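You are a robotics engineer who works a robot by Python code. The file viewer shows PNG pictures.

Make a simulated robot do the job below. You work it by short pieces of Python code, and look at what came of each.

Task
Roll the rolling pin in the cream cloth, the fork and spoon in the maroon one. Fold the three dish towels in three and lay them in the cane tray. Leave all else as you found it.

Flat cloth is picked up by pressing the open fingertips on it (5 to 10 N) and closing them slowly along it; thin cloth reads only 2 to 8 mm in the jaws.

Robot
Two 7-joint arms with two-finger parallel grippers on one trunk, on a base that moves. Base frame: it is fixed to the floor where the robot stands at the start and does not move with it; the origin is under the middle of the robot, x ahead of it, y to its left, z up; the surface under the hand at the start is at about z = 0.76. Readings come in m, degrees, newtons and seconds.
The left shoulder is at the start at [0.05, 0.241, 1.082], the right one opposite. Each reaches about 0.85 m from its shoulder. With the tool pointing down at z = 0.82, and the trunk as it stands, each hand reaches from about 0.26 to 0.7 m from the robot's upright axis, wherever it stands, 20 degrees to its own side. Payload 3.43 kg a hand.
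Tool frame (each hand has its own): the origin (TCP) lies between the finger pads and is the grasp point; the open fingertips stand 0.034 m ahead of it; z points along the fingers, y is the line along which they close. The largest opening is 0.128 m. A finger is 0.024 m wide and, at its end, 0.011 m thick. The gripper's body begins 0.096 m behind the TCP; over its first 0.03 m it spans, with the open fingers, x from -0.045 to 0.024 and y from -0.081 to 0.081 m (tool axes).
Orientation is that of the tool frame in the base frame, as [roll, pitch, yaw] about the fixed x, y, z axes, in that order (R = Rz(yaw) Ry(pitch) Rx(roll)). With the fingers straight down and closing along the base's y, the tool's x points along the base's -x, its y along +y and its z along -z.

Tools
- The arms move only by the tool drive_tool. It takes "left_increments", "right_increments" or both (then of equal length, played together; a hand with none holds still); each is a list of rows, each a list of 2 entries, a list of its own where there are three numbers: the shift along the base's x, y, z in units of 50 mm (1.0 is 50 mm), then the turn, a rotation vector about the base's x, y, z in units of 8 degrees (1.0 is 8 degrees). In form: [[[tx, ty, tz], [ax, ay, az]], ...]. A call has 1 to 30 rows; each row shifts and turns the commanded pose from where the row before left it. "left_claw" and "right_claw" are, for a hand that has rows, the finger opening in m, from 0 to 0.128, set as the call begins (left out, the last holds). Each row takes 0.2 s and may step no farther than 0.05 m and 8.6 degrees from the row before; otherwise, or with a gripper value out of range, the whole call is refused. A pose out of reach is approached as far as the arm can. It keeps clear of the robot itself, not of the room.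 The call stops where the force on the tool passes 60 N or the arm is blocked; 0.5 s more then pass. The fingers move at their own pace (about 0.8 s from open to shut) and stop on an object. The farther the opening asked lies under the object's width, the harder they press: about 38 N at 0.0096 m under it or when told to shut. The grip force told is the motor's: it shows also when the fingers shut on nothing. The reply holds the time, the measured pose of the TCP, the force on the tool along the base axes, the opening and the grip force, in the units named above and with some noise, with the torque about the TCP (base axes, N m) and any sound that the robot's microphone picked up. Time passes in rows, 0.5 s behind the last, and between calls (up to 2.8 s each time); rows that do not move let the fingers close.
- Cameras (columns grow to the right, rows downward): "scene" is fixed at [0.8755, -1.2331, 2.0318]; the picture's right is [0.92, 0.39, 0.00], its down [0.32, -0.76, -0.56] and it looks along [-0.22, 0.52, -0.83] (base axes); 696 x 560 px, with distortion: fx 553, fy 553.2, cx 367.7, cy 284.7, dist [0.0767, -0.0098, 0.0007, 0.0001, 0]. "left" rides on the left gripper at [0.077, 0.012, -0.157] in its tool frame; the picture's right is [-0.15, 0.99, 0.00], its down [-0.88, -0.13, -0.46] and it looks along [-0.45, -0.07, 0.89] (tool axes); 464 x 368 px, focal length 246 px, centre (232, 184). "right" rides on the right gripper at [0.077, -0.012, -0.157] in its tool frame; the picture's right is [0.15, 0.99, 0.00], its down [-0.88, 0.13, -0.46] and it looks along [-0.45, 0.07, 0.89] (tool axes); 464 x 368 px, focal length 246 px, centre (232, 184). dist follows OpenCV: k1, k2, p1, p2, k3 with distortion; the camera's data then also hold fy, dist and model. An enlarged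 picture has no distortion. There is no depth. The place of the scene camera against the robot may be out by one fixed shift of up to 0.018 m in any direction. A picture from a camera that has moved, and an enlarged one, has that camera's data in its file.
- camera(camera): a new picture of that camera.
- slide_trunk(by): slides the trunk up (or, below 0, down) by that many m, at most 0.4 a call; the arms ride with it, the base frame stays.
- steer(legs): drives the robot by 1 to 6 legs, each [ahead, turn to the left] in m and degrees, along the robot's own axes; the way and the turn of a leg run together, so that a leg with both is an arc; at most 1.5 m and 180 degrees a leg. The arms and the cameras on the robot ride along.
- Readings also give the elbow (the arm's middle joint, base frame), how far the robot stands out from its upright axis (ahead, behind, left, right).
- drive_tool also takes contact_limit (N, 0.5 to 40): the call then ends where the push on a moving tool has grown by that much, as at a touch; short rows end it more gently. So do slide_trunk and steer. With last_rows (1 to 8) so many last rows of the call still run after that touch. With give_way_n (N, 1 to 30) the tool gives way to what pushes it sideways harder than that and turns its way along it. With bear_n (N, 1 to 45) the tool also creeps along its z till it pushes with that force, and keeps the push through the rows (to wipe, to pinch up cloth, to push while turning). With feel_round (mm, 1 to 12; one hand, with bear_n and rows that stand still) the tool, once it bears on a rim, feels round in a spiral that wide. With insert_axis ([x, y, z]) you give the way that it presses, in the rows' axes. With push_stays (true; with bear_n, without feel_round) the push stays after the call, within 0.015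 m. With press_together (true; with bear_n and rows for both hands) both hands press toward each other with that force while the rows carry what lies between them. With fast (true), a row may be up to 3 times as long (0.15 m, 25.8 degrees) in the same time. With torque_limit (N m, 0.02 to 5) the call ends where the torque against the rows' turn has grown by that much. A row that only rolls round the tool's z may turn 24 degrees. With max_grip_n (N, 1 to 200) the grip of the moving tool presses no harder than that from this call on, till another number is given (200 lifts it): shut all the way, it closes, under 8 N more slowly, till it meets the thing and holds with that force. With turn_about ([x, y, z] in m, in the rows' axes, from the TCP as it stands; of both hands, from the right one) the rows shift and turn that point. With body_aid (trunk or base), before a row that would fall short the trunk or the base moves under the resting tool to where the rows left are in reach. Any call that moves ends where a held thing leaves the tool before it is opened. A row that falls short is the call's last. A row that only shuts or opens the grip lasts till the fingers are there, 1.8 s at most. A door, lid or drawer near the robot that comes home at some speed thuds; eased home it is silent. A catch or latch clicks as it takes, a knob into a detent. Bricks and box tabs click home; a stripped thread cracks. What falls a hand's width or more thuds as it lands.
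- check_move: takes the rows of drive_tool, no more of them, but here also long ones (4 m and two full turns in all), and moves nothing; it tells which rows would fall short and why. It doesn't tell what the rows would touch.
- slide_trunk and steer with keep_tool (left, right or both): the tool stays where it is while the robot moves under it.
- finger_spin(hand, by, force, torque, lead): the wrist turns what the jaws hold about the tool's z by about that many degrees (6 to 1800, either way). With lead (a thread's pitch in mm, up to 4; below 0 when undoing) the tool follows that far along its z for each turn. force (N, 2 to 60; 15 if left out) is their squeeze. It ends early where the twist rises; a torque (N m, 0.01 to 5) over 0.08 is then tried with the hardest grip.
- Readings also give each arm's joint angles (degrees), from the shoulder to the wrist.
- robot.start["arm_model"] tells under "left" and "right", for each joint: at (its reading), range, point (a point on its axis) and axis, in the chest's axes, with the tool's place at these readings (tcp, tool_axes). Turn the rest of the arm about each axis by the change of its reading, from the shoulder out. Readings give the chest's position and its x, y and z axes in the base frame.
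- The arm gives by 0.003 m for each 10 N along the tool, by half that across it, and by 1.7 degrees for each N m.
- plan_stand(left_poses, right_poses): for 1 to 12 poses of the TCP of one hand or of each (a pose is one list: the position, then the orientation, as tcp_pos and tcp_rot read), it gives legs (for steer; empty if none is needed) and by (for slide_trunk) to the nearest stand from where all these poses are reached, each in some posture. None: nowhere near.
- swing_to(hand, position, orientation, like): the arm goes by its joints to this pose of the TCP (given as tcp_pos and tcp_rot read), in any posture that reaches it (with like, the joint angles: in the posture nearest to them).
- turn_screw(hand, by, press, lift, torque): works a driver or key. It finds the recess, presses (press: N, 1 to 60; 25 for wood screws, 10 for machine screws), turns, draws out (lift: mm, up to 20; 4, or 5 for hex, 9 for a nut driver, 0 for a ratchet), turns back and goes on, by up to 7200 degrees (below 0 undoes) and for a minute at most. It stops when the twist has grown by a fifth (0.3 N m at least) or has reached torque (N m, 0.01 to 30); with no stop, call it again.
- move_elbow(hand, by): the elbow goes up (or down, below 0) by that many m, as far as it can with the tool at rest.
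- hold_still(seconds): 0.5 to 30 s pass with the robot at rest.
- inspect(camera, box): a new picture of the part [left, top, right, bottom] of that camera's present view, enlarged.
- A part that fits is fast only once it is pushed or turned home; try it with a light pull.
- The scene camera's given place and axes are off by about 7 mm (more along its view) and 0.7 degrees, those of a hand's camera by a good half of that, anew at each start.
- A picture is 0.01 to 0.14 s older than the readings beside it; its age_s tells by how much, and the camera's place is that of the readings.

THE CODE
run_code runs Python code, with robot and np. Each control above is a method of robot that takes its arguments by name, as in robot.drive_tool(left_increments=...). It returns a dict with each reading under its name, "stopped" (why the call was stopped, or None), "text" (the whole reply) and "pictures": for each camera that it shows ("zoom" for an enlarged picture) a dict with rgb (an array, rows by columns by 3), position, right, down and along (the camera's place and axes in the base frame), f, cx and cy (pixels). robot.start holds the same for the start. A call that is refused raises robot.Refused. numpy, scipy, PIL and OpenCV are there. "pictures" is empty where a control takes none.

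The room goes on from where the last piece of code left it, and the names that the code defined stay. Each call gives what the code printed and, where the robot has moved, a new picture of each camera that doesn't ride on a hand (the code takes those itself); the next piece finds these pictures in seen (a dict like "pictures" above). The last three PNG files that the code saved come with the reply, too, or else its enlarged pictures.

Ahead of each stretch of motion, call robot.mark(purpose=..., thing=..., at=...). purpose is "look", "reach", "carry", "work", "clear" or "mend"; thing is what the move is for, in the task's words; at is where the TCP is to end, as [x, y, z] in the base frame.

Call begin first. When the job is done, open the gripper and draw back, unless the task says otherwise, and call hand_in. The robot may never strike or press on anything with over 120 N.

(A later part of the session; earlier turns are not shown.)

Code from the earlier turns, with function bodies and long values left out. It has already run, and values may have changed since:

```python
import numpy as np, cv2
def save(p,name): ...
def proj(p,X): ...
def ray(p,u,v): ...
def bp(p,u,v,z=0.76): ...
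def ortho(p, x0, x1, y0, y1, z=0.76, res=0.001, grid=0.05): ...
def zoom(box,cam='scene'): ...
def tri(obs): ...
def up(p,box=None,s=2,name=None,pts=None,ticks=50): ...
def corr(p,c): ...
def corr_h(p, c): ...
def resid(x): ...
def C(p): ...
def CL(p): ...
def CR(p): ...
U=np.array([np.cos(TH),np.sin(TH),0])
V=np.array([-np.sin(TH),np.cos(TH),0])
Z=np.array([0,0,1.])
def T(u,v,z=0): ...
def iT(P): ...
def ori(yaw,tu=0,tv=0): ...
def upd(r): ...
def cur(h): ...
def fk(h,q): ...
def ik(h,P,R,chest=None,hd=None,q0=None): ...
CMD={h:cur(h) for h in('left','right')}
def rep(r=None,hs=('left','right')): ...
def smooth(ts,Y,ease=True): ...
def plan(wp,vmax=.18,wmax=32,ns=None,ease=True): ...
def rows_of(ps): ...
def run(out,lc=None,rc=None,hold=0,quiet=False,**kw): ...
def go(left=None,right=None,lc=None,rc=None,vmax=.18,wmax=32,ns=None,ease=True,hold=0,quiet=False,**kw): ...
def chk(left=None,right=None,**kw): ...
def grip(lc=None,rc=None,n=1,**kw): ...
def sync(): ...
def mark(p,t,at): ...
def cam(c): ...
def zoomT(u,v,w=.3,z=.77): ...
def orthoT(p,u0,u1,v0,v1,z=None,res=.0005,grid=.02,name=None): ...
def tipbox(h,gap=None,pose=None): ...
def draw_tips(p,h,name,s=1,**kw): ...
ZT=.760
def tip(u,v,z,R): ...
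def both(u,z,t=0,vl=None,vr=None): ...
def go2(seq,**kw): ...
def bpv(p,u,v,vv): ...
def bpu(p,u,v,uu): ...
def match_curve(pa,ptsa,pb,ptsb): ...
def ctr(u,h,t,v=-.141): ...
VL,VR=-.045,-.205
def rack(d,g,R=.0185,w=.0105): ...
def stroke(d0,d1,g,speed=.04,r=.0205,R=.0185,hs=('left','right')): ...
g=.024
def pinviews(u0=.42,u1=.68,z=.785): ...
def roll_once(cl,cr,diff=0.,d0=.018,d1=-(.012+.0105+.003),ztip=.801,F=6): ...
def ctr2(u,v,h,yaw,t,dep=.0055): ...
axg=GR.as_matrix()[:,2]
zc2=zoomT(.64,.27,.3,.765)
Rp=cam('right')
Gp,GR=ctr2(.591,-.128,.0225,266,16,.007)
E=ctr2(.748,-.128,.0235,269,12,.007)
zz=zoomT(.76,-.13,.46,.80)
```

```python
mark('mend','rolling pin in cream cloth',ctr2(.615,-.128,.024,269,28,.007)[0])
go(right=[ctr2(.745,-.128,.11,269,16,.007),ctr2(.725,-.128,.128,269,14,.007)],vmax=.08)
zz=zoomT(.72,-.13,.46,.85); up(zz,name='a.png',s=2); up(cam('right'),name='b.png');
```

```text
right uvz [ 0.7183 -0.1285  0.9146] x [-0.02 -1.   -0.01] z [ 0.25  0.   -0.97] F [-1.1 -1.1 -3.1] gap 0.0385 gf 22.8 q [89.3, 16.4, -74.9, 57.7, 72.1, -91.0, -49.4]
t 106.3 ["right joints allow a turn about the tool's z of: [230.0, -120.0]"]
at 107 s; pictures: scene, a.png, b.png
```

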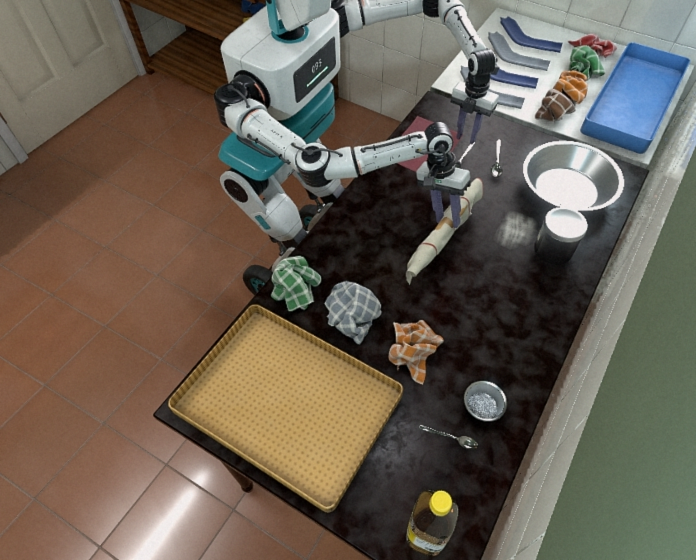

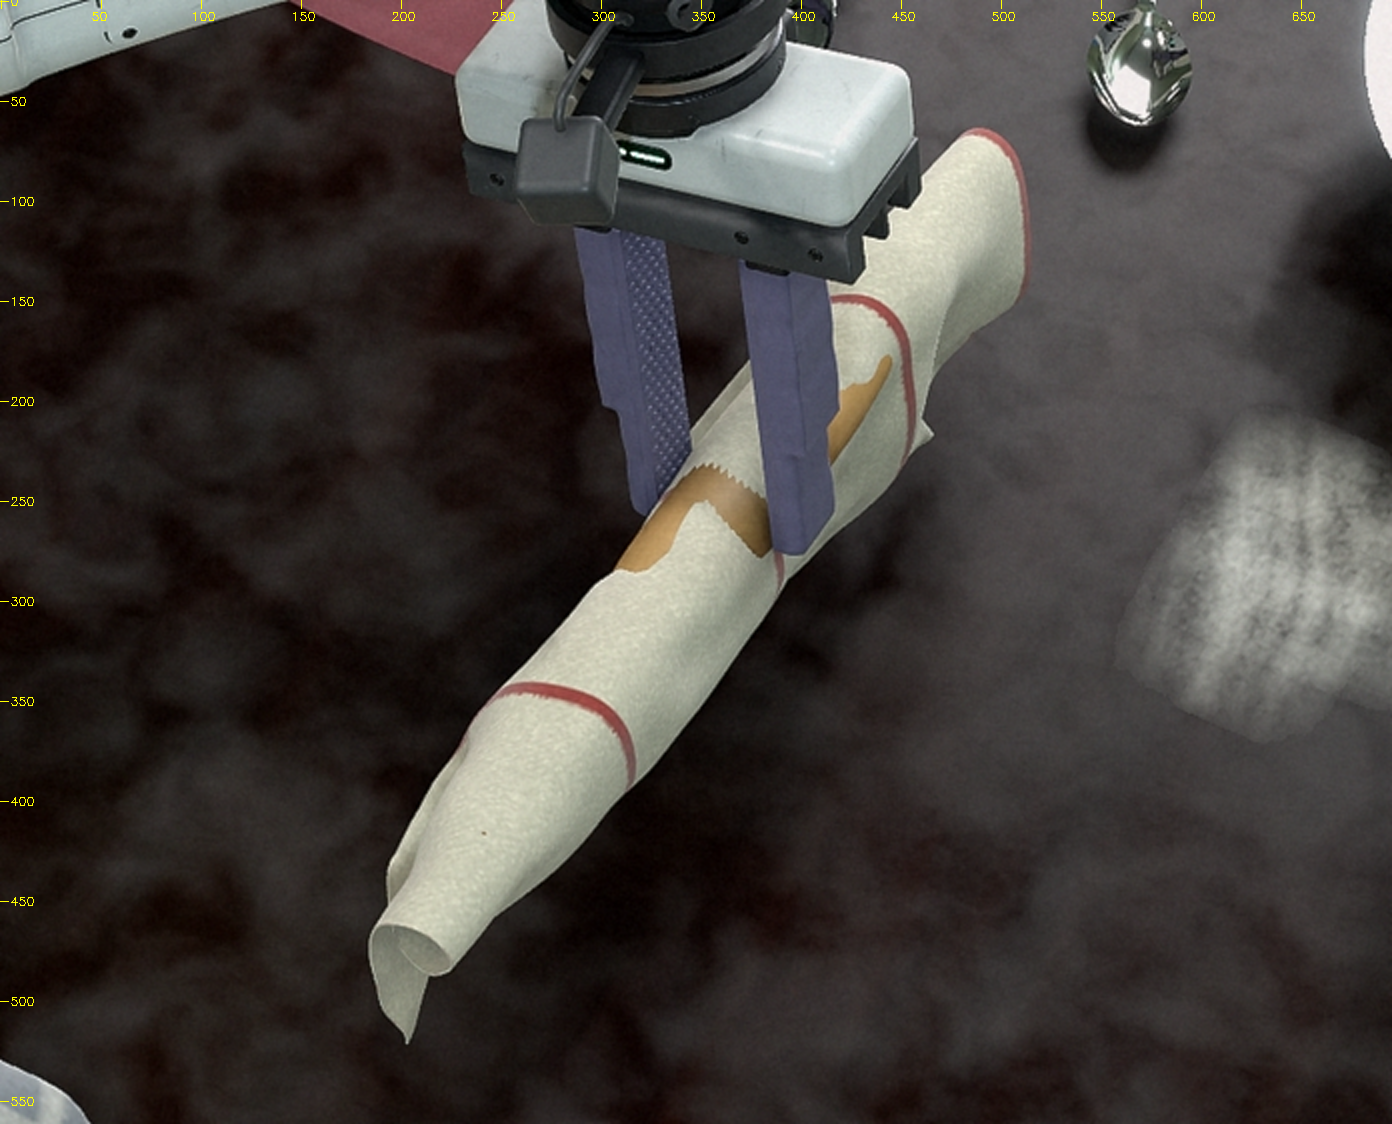

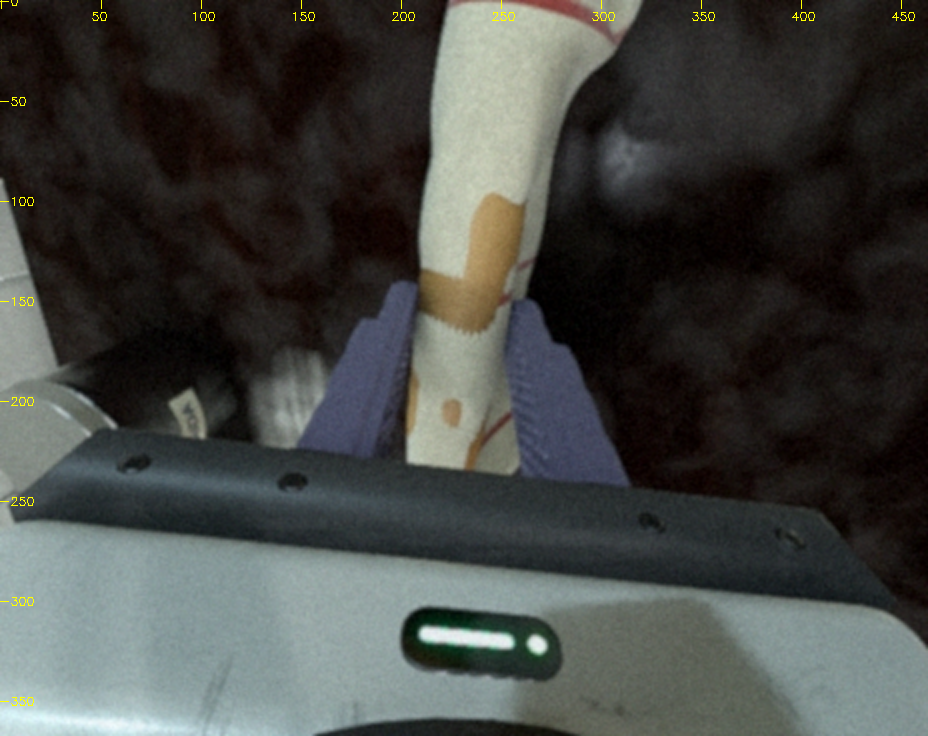

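```python
W=[ctr2(.60,-.128,.135,269,22,.007),ctr2(.515,-.128,.122,269,28,.007),ctr2(.53,-.128,.078,269,26,.007),ctr2(.58,-.128,.04,269,15,.007),ctr2(.618,-.128,.0245,269,0,.007)]
chk(right=W,ns=[5,4,4,5,5])
mark('mend','rolling pin in cream cloth',W[-1][0])
go(right=W,ns=[5,4,4,5,5])
zz=zoomT(.60,-.13,.46,.78); up(zz,name='a.png',s=2); up(cam('right'),name='b.png');
```

```text
23 rows: every row is in reach
right uvz [ 0.6174 -0.1278  0.812 ] x [-0.02 -1.    0.  ] z [ 0. -0. -1.] F [-1.6  1.4 -2.3] gap 0.0385 gf 22.7 q [78.8, 23.9, -77.9, 74.8, 77.9, -94.3, -39.4]
t 112.1 ["right joints allow a turn about the tool's z of: [220.0, -130.0]"]
at 112 s; pictures: scene, a.png, b.png
```

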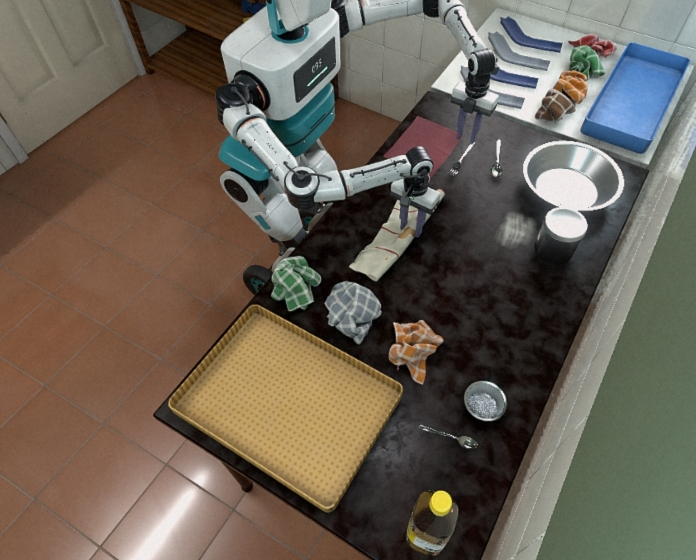

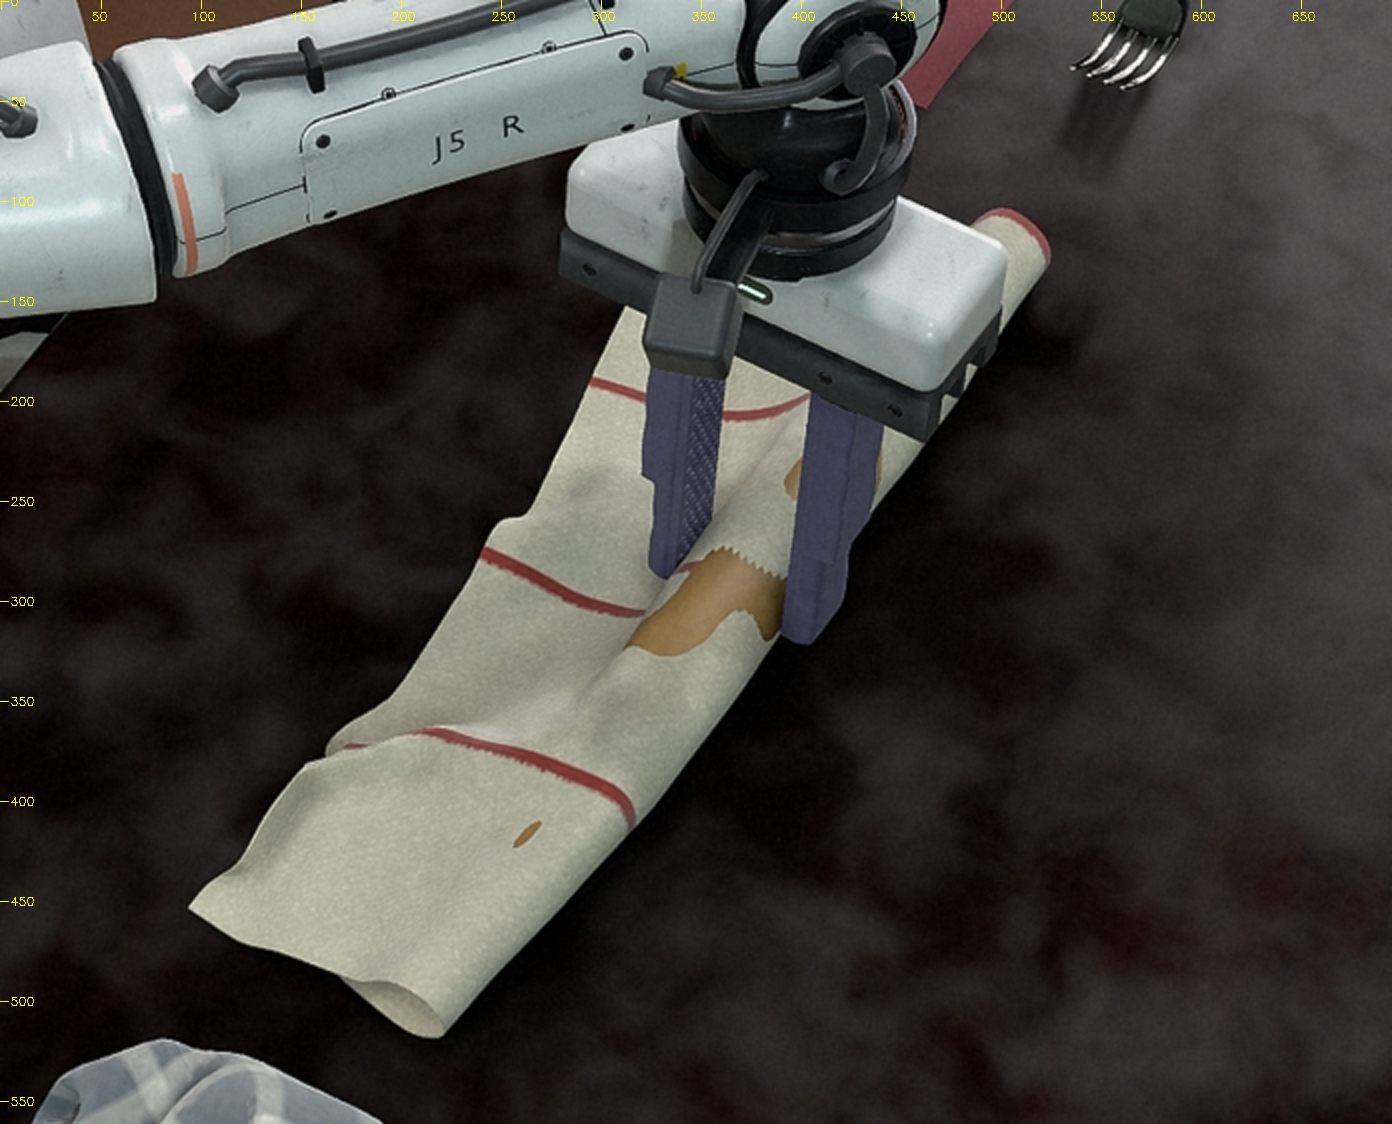

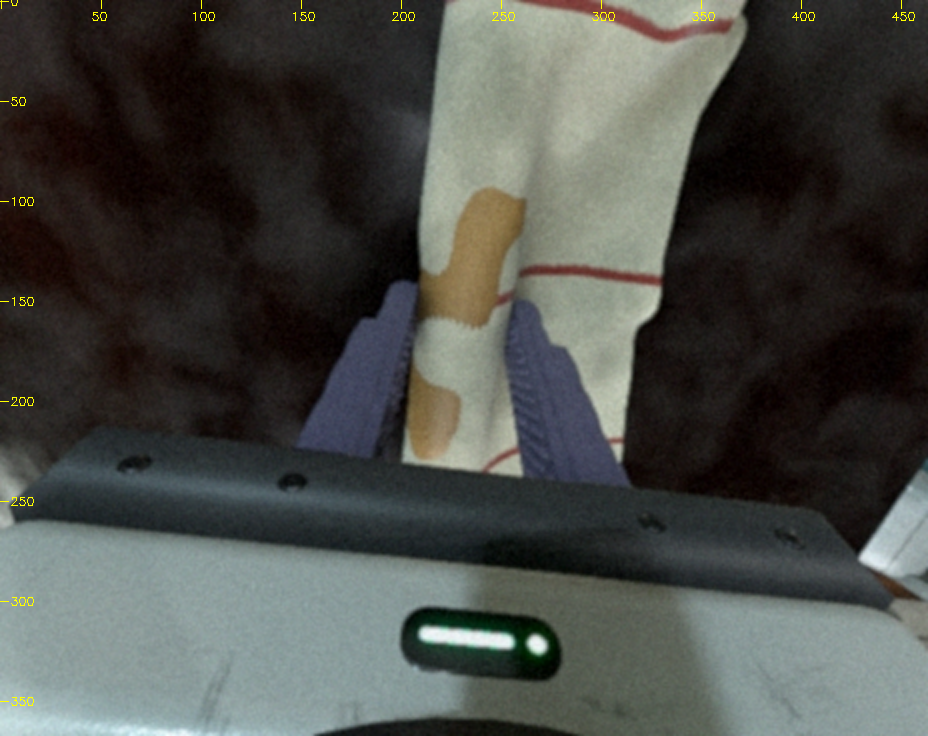

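```python
go(right=[ctr2(.618,-.128,.0225,269,0,.007)],quiet=True)
grip(rc=.052,quiet=True)
TT=14
oL14,oR14=ori(90,TT),ori(270,TT)
mark('reach','rolling pin in cream cloth',tip(.595,VR,.81,oR14))
go(right=[(CMD['right'][0]+Z*.04,None),(tip(.595,VR,.825,oR14),oR14)],left=[(T(.59,.10,.88),ori(90,7)),(tip(.595,VL,.825,oL14),oL14)],lc=g,quiet=True); sync(); rep()
pinviews(.46,.68,.781)
zz=zoomT(.58,-.14,.48,.78); orthoT(C(zz),.46,.68,-.37,.12,z=.763,name='b.png',res=.0004);
```

```text
left uvz [ 0.5869 -0.0455  0.8578] x [0.01 1.   0.  ] z [ 0.24 -0.   -0.97] F [-0.4  0.3 -0.9] gap 0.0241 gf 0.0 q [101.0, 0.8, -103.7, 76.5, 90.2, -75.9, -14.4]
right uvz [ 0.5864 -0.205   0.8586] x [-0.01 -1.   -0.  ] z [ 0.25  0.   -0.97] F [-0.4  1.3 -1. ] gap 0.0515 gf 0.1 q [80.0, 45.5, -75.9, 103.4, 72.9, -90.4, -33.8]
at 116 s; pictures: scene, a.png, b.png
```

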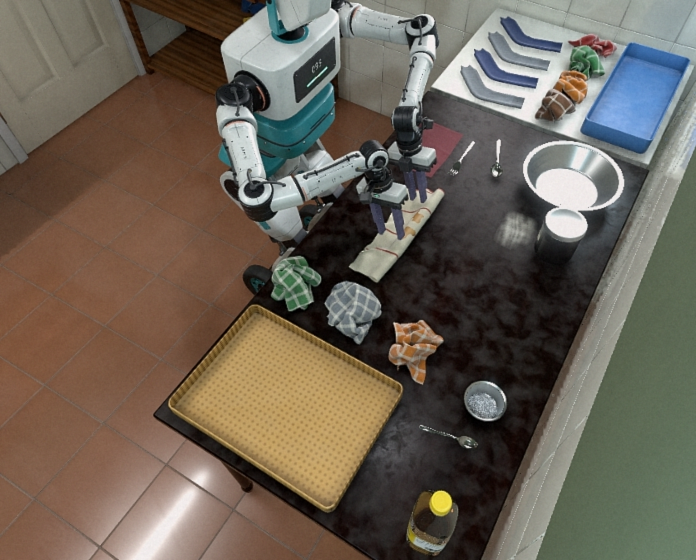

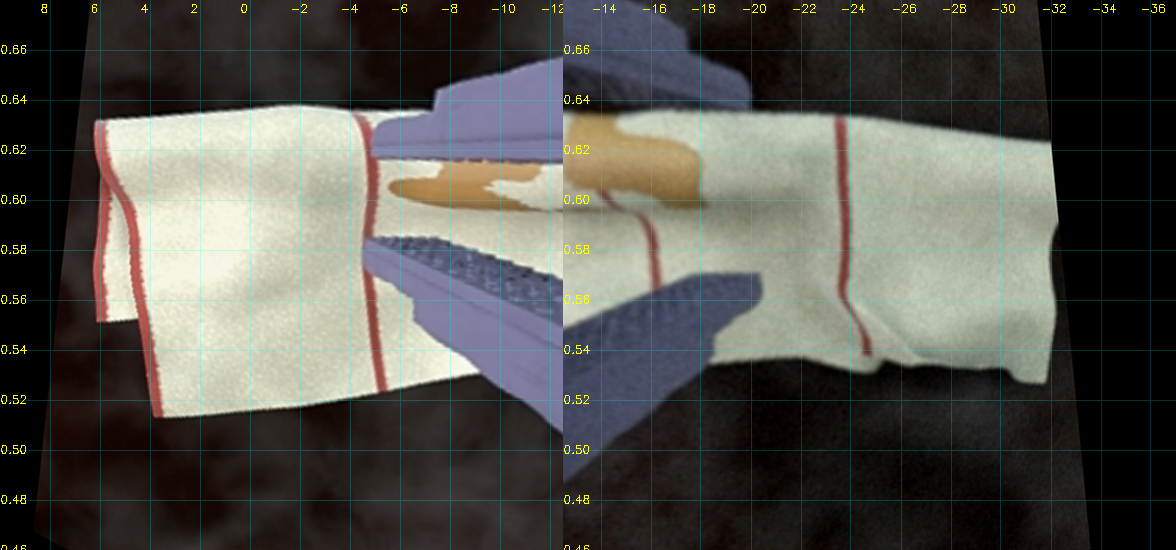

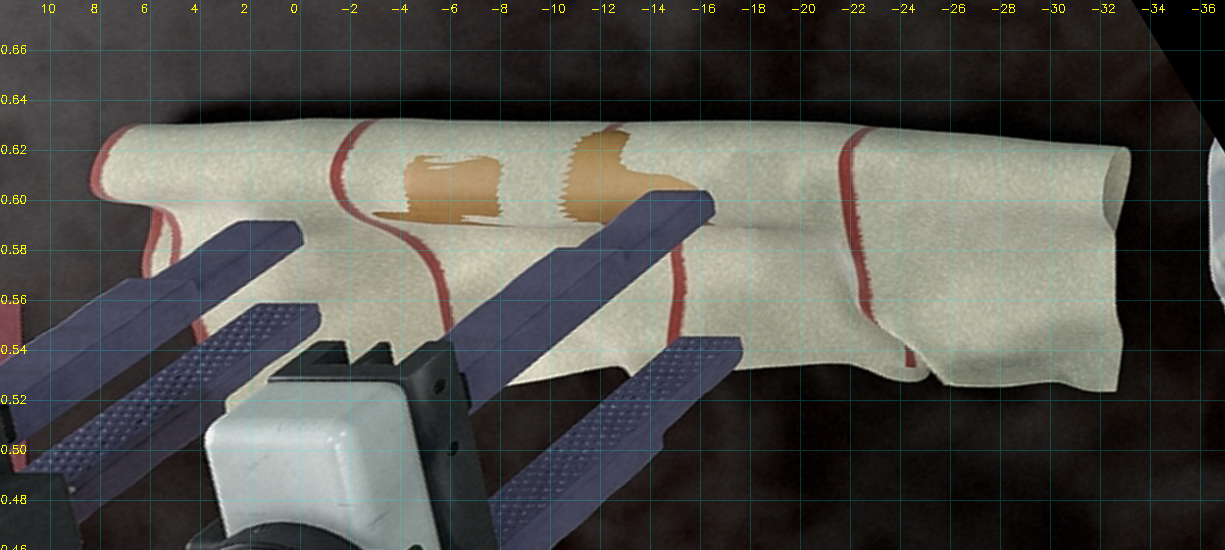

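```python
def fpos(c,d,t,g=.024,R=.0185,zc=.782):
    a,dip=rack(d,g,R); t=np.radians(t); e=np.array([np.cos(t),np.sin(t)]); n=np.array([np.sin(t),-np.cos(t)])
    return np.array([c,zc])-d*e-(R-dip)*n
def stroke_t(d0,d1,t,g=.024,speed=.04,r=.021,hs=('left','right'),diff=0):
    ds=np.linspace(d0,d1,400); a0=rack(d0,g)[0]
    F=np.array([fpos(r*(rack(d,g)[0]-a0),d,t,g) for d in ds]); F-=F[0]
    N=int(np.ceil(abs(F[-1,0])/speed/.2)); s=np.linspace(0,abs(F[-1,0]),N+1); zi=np.interp(s,abs(F[:,0]),F[:,1])
    print('pin travel',round(r*(rack(d1,g)[0]-a0),4),'finger',F[-1].round(4),N)
    return {h:[(CMD[h][0]+U*(np.sign(F[-1,0])*a+(diff if h=='left' else -diff)*a/s[-1])+Z*b,CMD[h][1]) for a,b in zip(s,zi)] for h in hs}
def land(cl,cr,d,t,F=6,up_=.002,n=4):
    oL,oR_=ori(90,t),ori(270,t); a=fpos(cl,d,t); b=fpos(cr,d,t); nz=oL.as_matrix()[:,2]
    go(left=[(tip(a[0],VL,a[1],oL)-nz*up_,oL)],right=[(tip(b[0],VR,b[1],oR_)-nz*up_,oR_)],lc=g,rc=g,ns=[n],quiet=True)
    grip(lc=g,rc=g,n=4,bear_n=F)
land(.617,.615,.018,14,up_=.001)
mark('work','rolling pin in cream cloth',tip(.70,VR,.805,oR14))
run(stroke_t(.018,-.033,14))
pinviews(.48,.72,.781)
zz=zoomT(.62,-.14,.48,.78); up(zz,name='b.png',s=2);
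```

```text
left uvz [ 0.5881 -0.0453  0.8247] x [-0.  1. -0.] z [ 0.25 -0.   -0.97] F [0.7 0.1 4.5] gap 0.0241 gf 0.8 q [97.6, 0.4, -105.5, 76.1, 87.1, -73.3, -13.0]
right uvz [ 0.5859 -0.2039  0.8263] x [ 0. -1. -0.] z [ 0.25  0.   -0.97] F [-1.7  2.4  4.5] gap 0.0245 gf 0.6 q [76.6, 45.4, -77.4, 103.2, 69.6, -87.0, -33.9]
t 118.4 ["left joints allow a turn about the tool's z of: [150.0, -180.0]", "right joints allow a turn about the tool's z of: [220.0, -140.0]"]
pin travel 0.061 finger [0.1113 0.0092] 14
left uvz [ 0.6996 -0.0449  0.8351] x [-0.  1. -0.] z [ 0.24 -0.   -0.97] F [-0.9  0.2  5.9] gap 0.0238 gf 0.0 q [91.0, -15.1, -100.5, 29.2, 90.0, -75.7, -44.5]
right uvz [ 0.6976 -0.2037  0.8364] x [ 0. -1. -0.] z [ 0.24  0.   -0.97] F [-2.1  3.7  5.9] gap 0.0241 gf 0.1 q [80.3, 30.2, -75.9, 70.0, 70.5, -84.6, -51.8]
t 121.9 ["left joints allow a turn about the tool's z of: [120.0, -210.0]", "right joints allow a turn about the tool's z of: [230.0, -120.0]"]
at 123 s; pictures: scene, a.png, b.png
```

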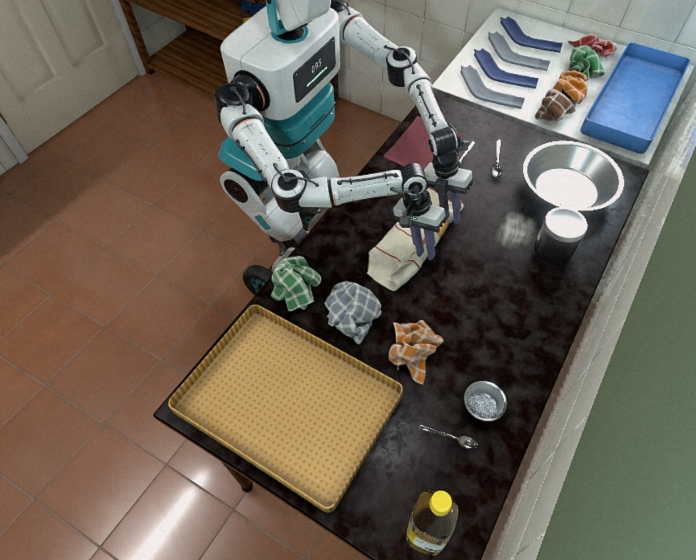

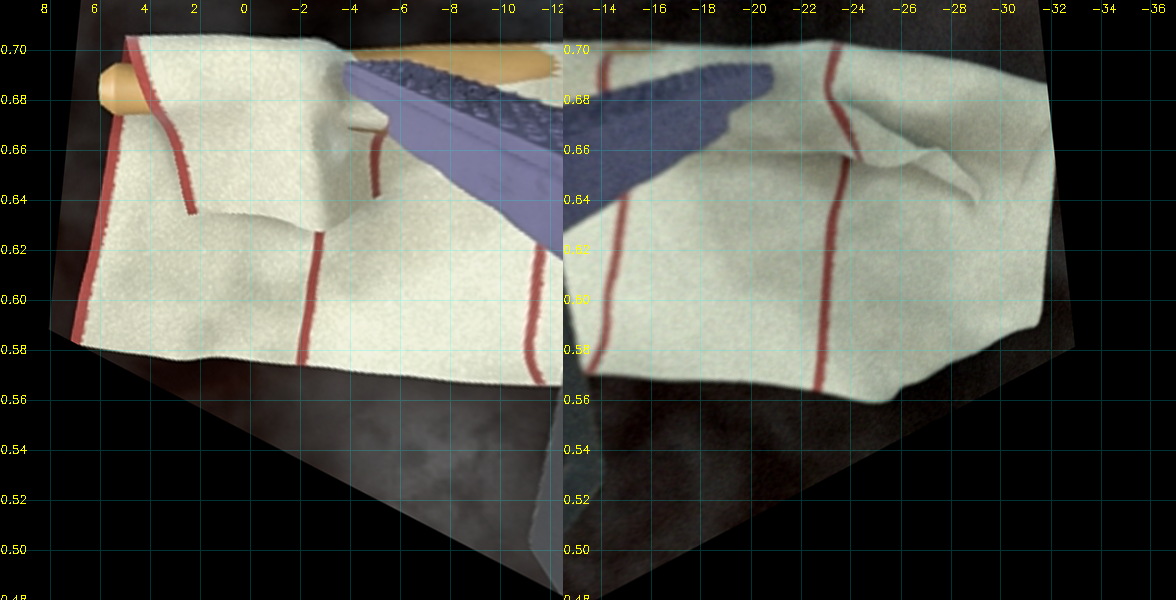

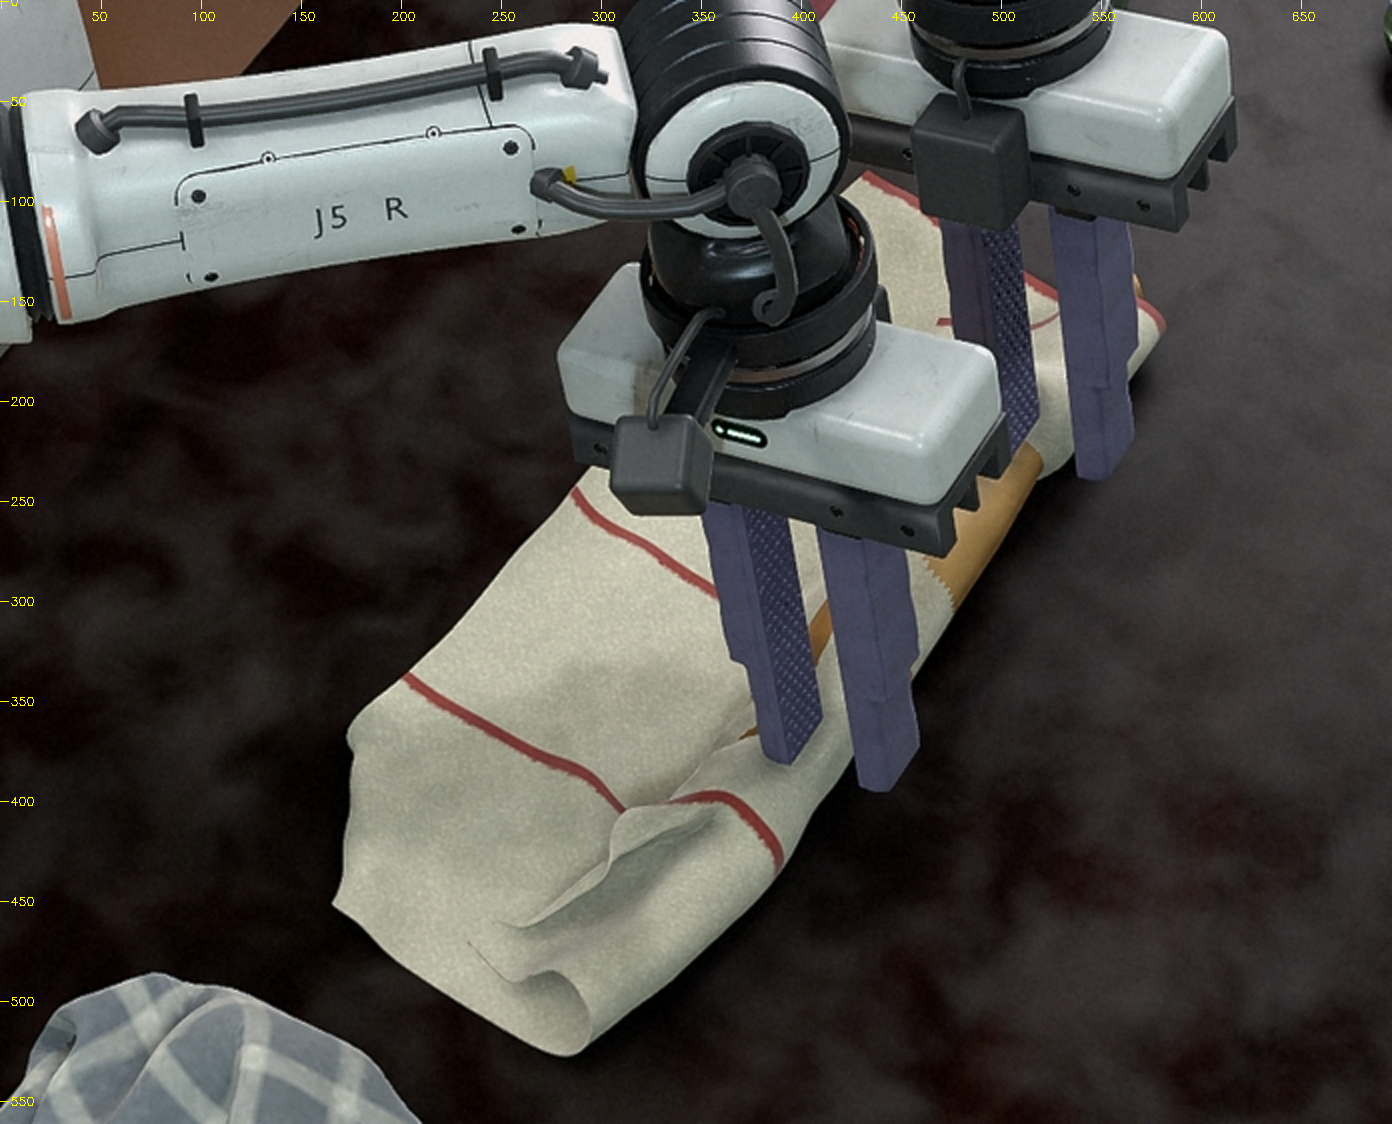

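```python
mark('work','rolling pin in cream cloth',tip(.59,VR,.795,oR14))
run(stroke_t(-.032,.022,14))
pinviews(.48,.72,.781)
zz=zoomT(.60,-.14,.48,.78); up(zz,name='b.png',s=2);
```

```text
pin travel -0.0642 finger [-0.1173 -0.0105] 15
left uvz [ 0.5836 -0.0446  0.8209] x [-0.  1.  0.] z [ 0.25  0.   -0.97] F [ 1.1  0.9 -1. ] gap 0.0241 gf 0.0 q [97.2, 0.7, -105.4, 77.3, 86.4, -73.5, -12.0]
right uvz [ 0.5815 -0.2062  0.8219] x [ 0. -1. -0.] z [ 0.24  0.   -0.97] F [0.5 0.4 1.1] gap 0.0241 gf 0.0 q [75.7, 46.2, -77.0, 104.0, 69.6, -87.0, -33.9]
t 126.2 ["left joints allow a turn about the tool's z of: [160.0, -180.0]", "right joints allow a turn about the tool's z of: [220.0, -140.0]"]
at 126 s; pictures: scene, a.png, b.png
```

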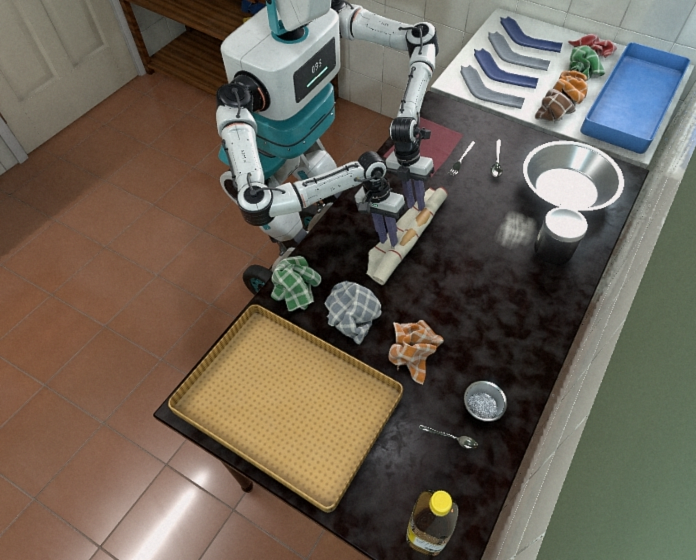

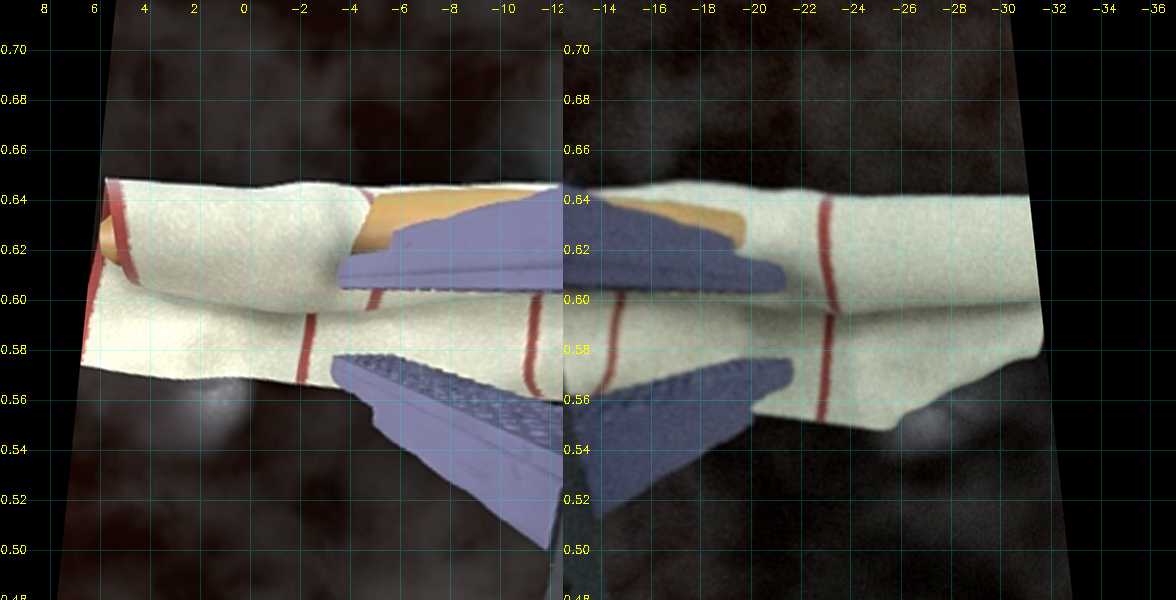

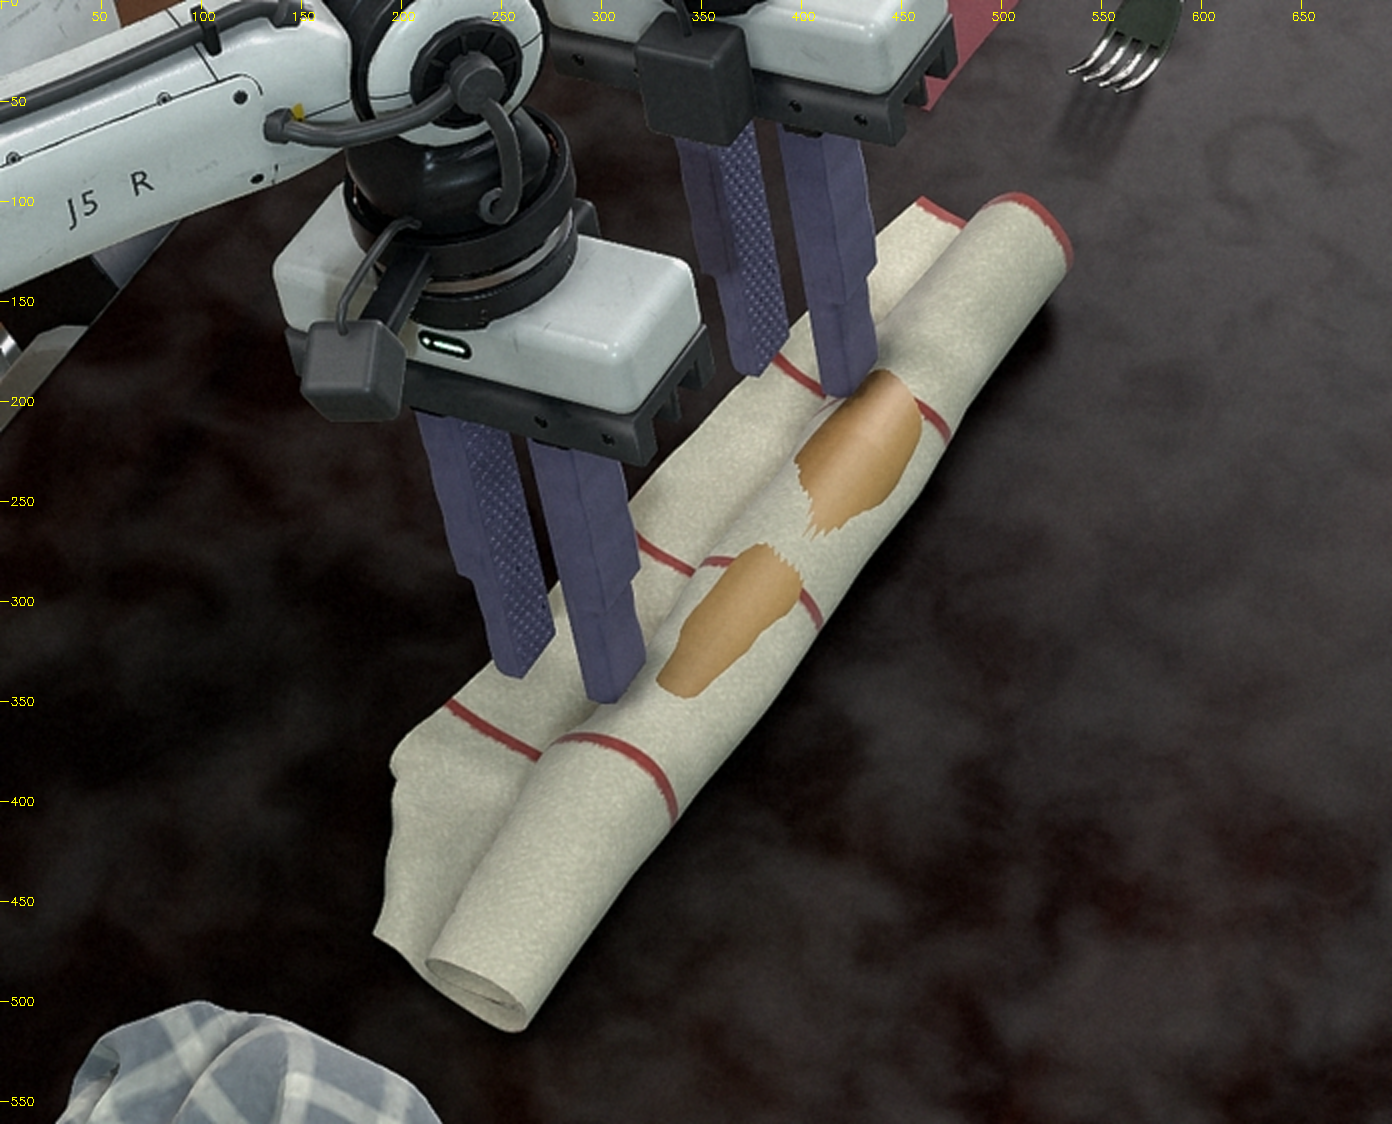

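```python
t5=5
go2([(.592,.812,12),(.635,.816,t5)],vmax=.09,quiet=True); sync()
land(.624,.623,-.020,t5,up_=-.001,n=3)
mark('work','rolling pin in cream cloth',tip(.53,VR,.795,ori(270,t5)))
run(stroke_t(-.020,.030,t5))
pinviews(.48,.72,.781)
zz=zoomT(.57,-.14,.48,.78); up(zz,name='b.png',s=2);
```

```text
left uvz [ 0.6396 -0.0454  0.8327] x [-0.  1.  0.] z [ 0.09  0.   -1.  ] F [-0.2  0.2  6.6] gap 0.0241 gf 0.0 q [92.6, -8.8, -99.7, 44.7, 95.0, -81.7, -36.7]
right uvz [ 0.6382 -0.2047  0.8341] x [-0. -1. -0.] z [ 0.09  0.   -1.  ] F [0.5 1.3 4.4] gap 0.0241 gf 0.0 q [79.8, 34.0, -75.8, 78.0, 76.6, -92.7, -47.6]
t 129.9 ["left joints allow a turn about the tool's z of: [130.0, -210.0]", "right joints allow a turn about the tool's z of: [230.0, -120.0]"]
pin travel -0.0594 finger [-0.1091 -0.0059] 14
left uvz [ 0.531  -0.0459  0.8273] x [-0.  1. -0.] z [ 0.1 -0.  -1. ] F [-0.2 -0.5  5.4] gap 0.0241 gf 0.0 q [96.1, 2.4, -100.9, 81.8, 92.2, -79.2, -10.9]
right uvz [ 0.53   -0.2061  0.8262] x [-0. -1. -0.] z [ 0.09  0.   -1.  ] F [-1.7 -0.2  1.7] gap 0.0241 gf 0.0 q [74.8, 47.5, -74.4, 107.9, 77.3, -94.5, -31.6]
t 133.9 ["left joints allow a turn about the tool's z of: [160.0, -180.0]", "right joints allow a turn about the tool's z of: [210.0, -140.0]"]
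at 134 s; pictures: scene, a.png, b.png
```

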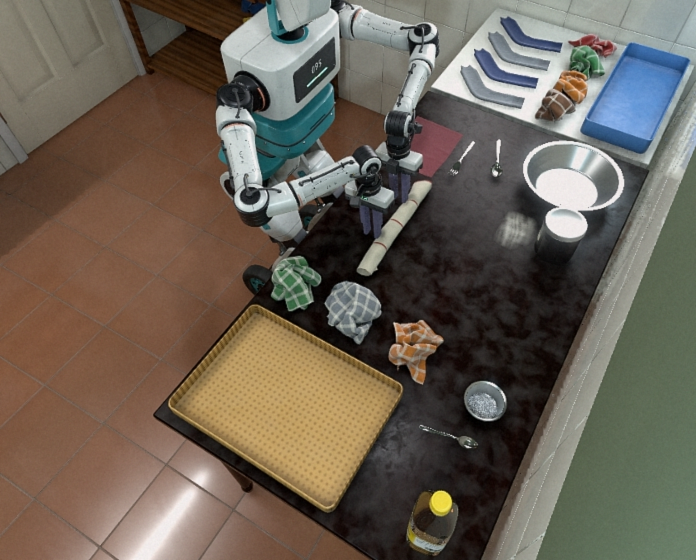

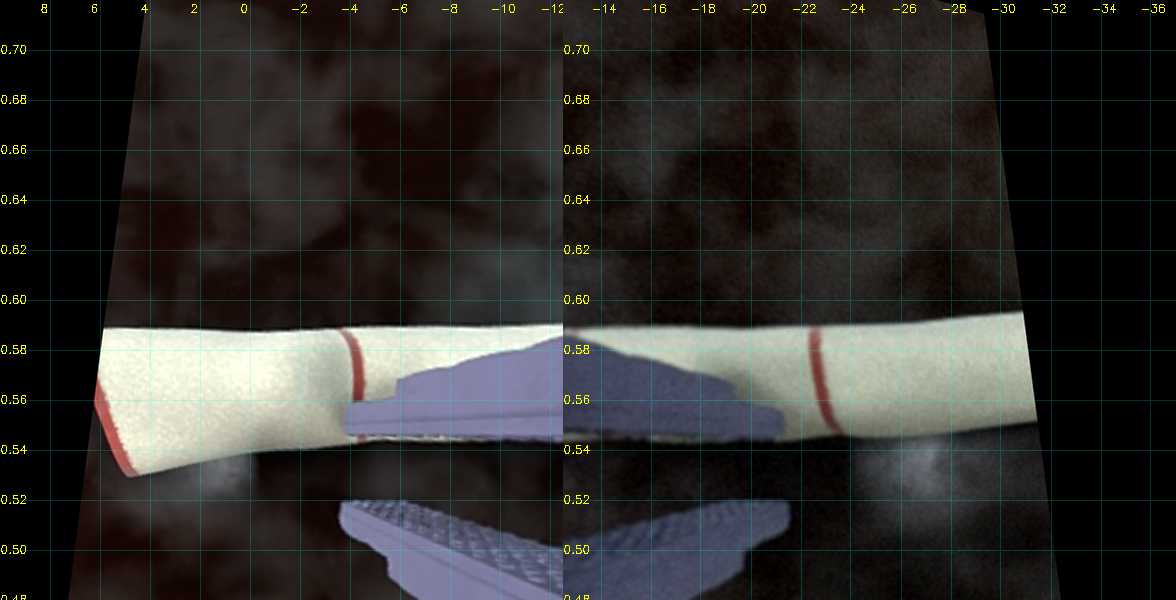

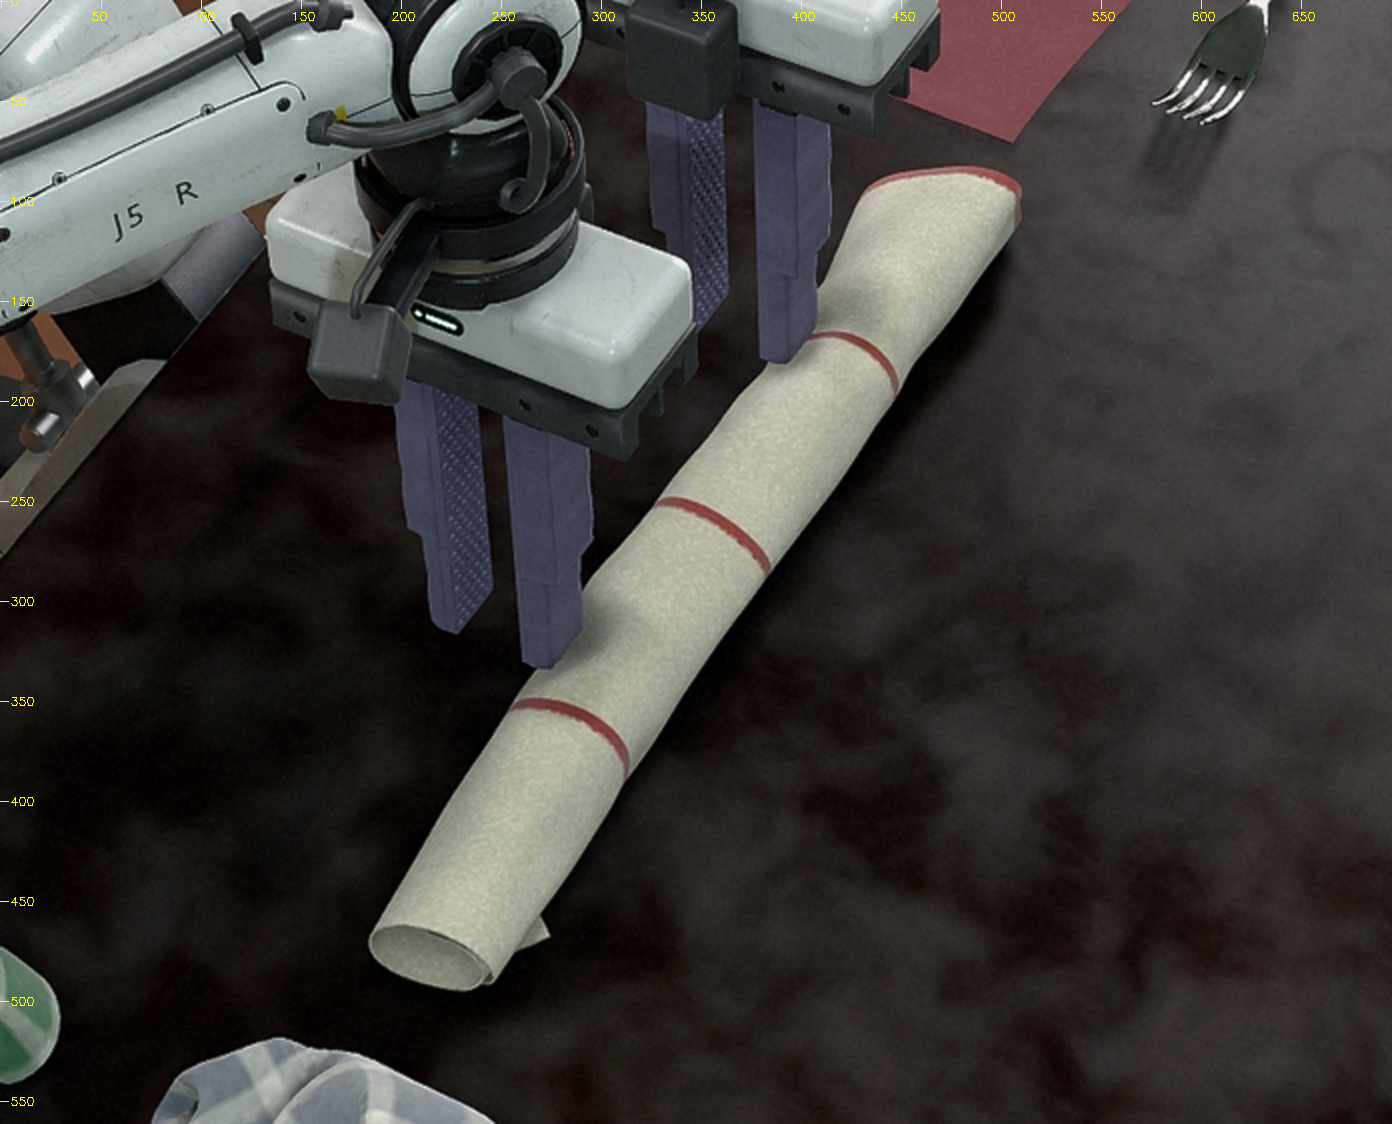

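```python
Gp,GR=ctr2(.5675,-.125,.023,270,10,.006); axg=GR.as_matrix()[:,2]
mark('reach','rolling pin in cream cloth',Gp)
go(right=[(CMD['right'][0]+Z*.025-U*.003,None),(Gp-axg*.047,GR)],left=[(CMD['left'][0]+Z*.03-U*.003,None),(T(.57,.12,.88),ori(90))],vmax=.14,quiet=True); sync()
go(right=[(Gp-axg*.03,GR),(Gp,GR)],left=[(T(.595,.21,.865),None),(T(.606,.25,.85),None)],rc=.06,lc=.035,ns=[3,3],quiet=True); sync(); rep()
zz=zoomT(.57,-.14,.48,.78); save(zz,'b.png')
```

```text
left uvz [0.6065 0.25   0.8491] x [-0.  1. -0.] z [ 0.01 -0.   -1.  ] F [ 0.1  0.7 -1. ] gap 0.0349 gf 0.0 q [96.7, 40.3, -99.5, 82.1, 95.7, -85.3, -48.8]
right uvz [ 0.5625 -0.1254  0.8111] x [-0. -1. -0.] z [ 0.18  0.   -0.98] F [ 0.2  1.4 -0.4] gap 0.0601 gf 0.1 q [75.2, 33.6, -77.8, 101.4, 69.5, -91.8, -24.5]
at 138 s; pictures: scene, b.png
```

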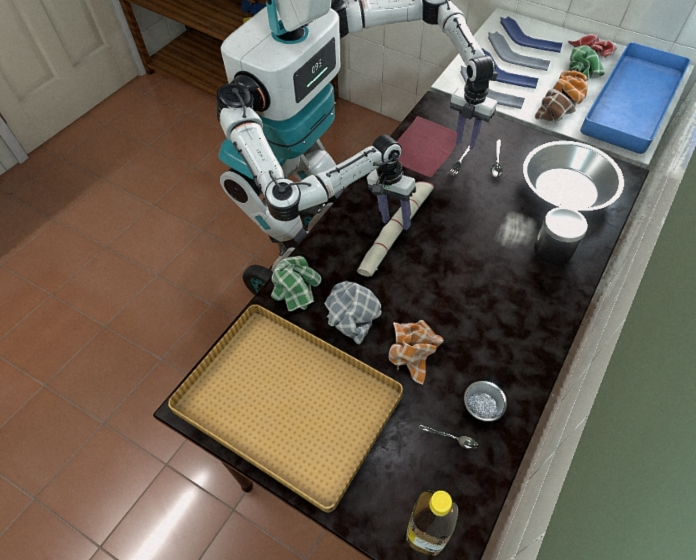

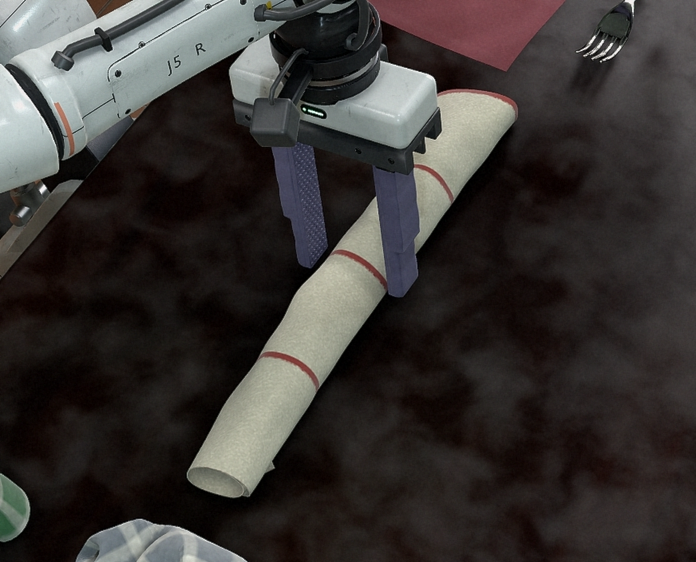

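```python
grip(rc=0,max_grip_n=12)
E=ctr2(.728,-.125,.0237,270,12,.006)
mark('carry','rolling pin in cream cloth',E[0])
go(right=[E],vmax=.08)
zz=zoomT(.72,-.14,.48,.78); save(zz,'a.png')
```

```text
right uvz [ 0.5624 -0.1252  0.8112] x [ 0.01 -1.    0.  ] z [ 0.18 -0.   -0.98] F [0.6 0.9 0.6] gap 0.0396 gf 10.6 q [75.3, 33.5, -78.0, 101.5, 69.3, -91.9, -24.8]
t 140.1 ["right joints allow a turn about the tool's z of: [210.0, -150.0]"]
right uvz [ 0.7219 -0.1247  0.8109] x [ 0.01 -1.    0.01] z [ 0.2  -0.01 -0.98] F [-3.  -0.9 -1.4] gap 0.0396 gf 10.4 q [80.6, 13.3, -77.4, 51.3, 69.2, -83.2, -53.3]
t 142.4 ["right joints allow a turn about the tool's z of: [230.0, -120.0]"]
at 142 s; pictures: scene, a.png
```

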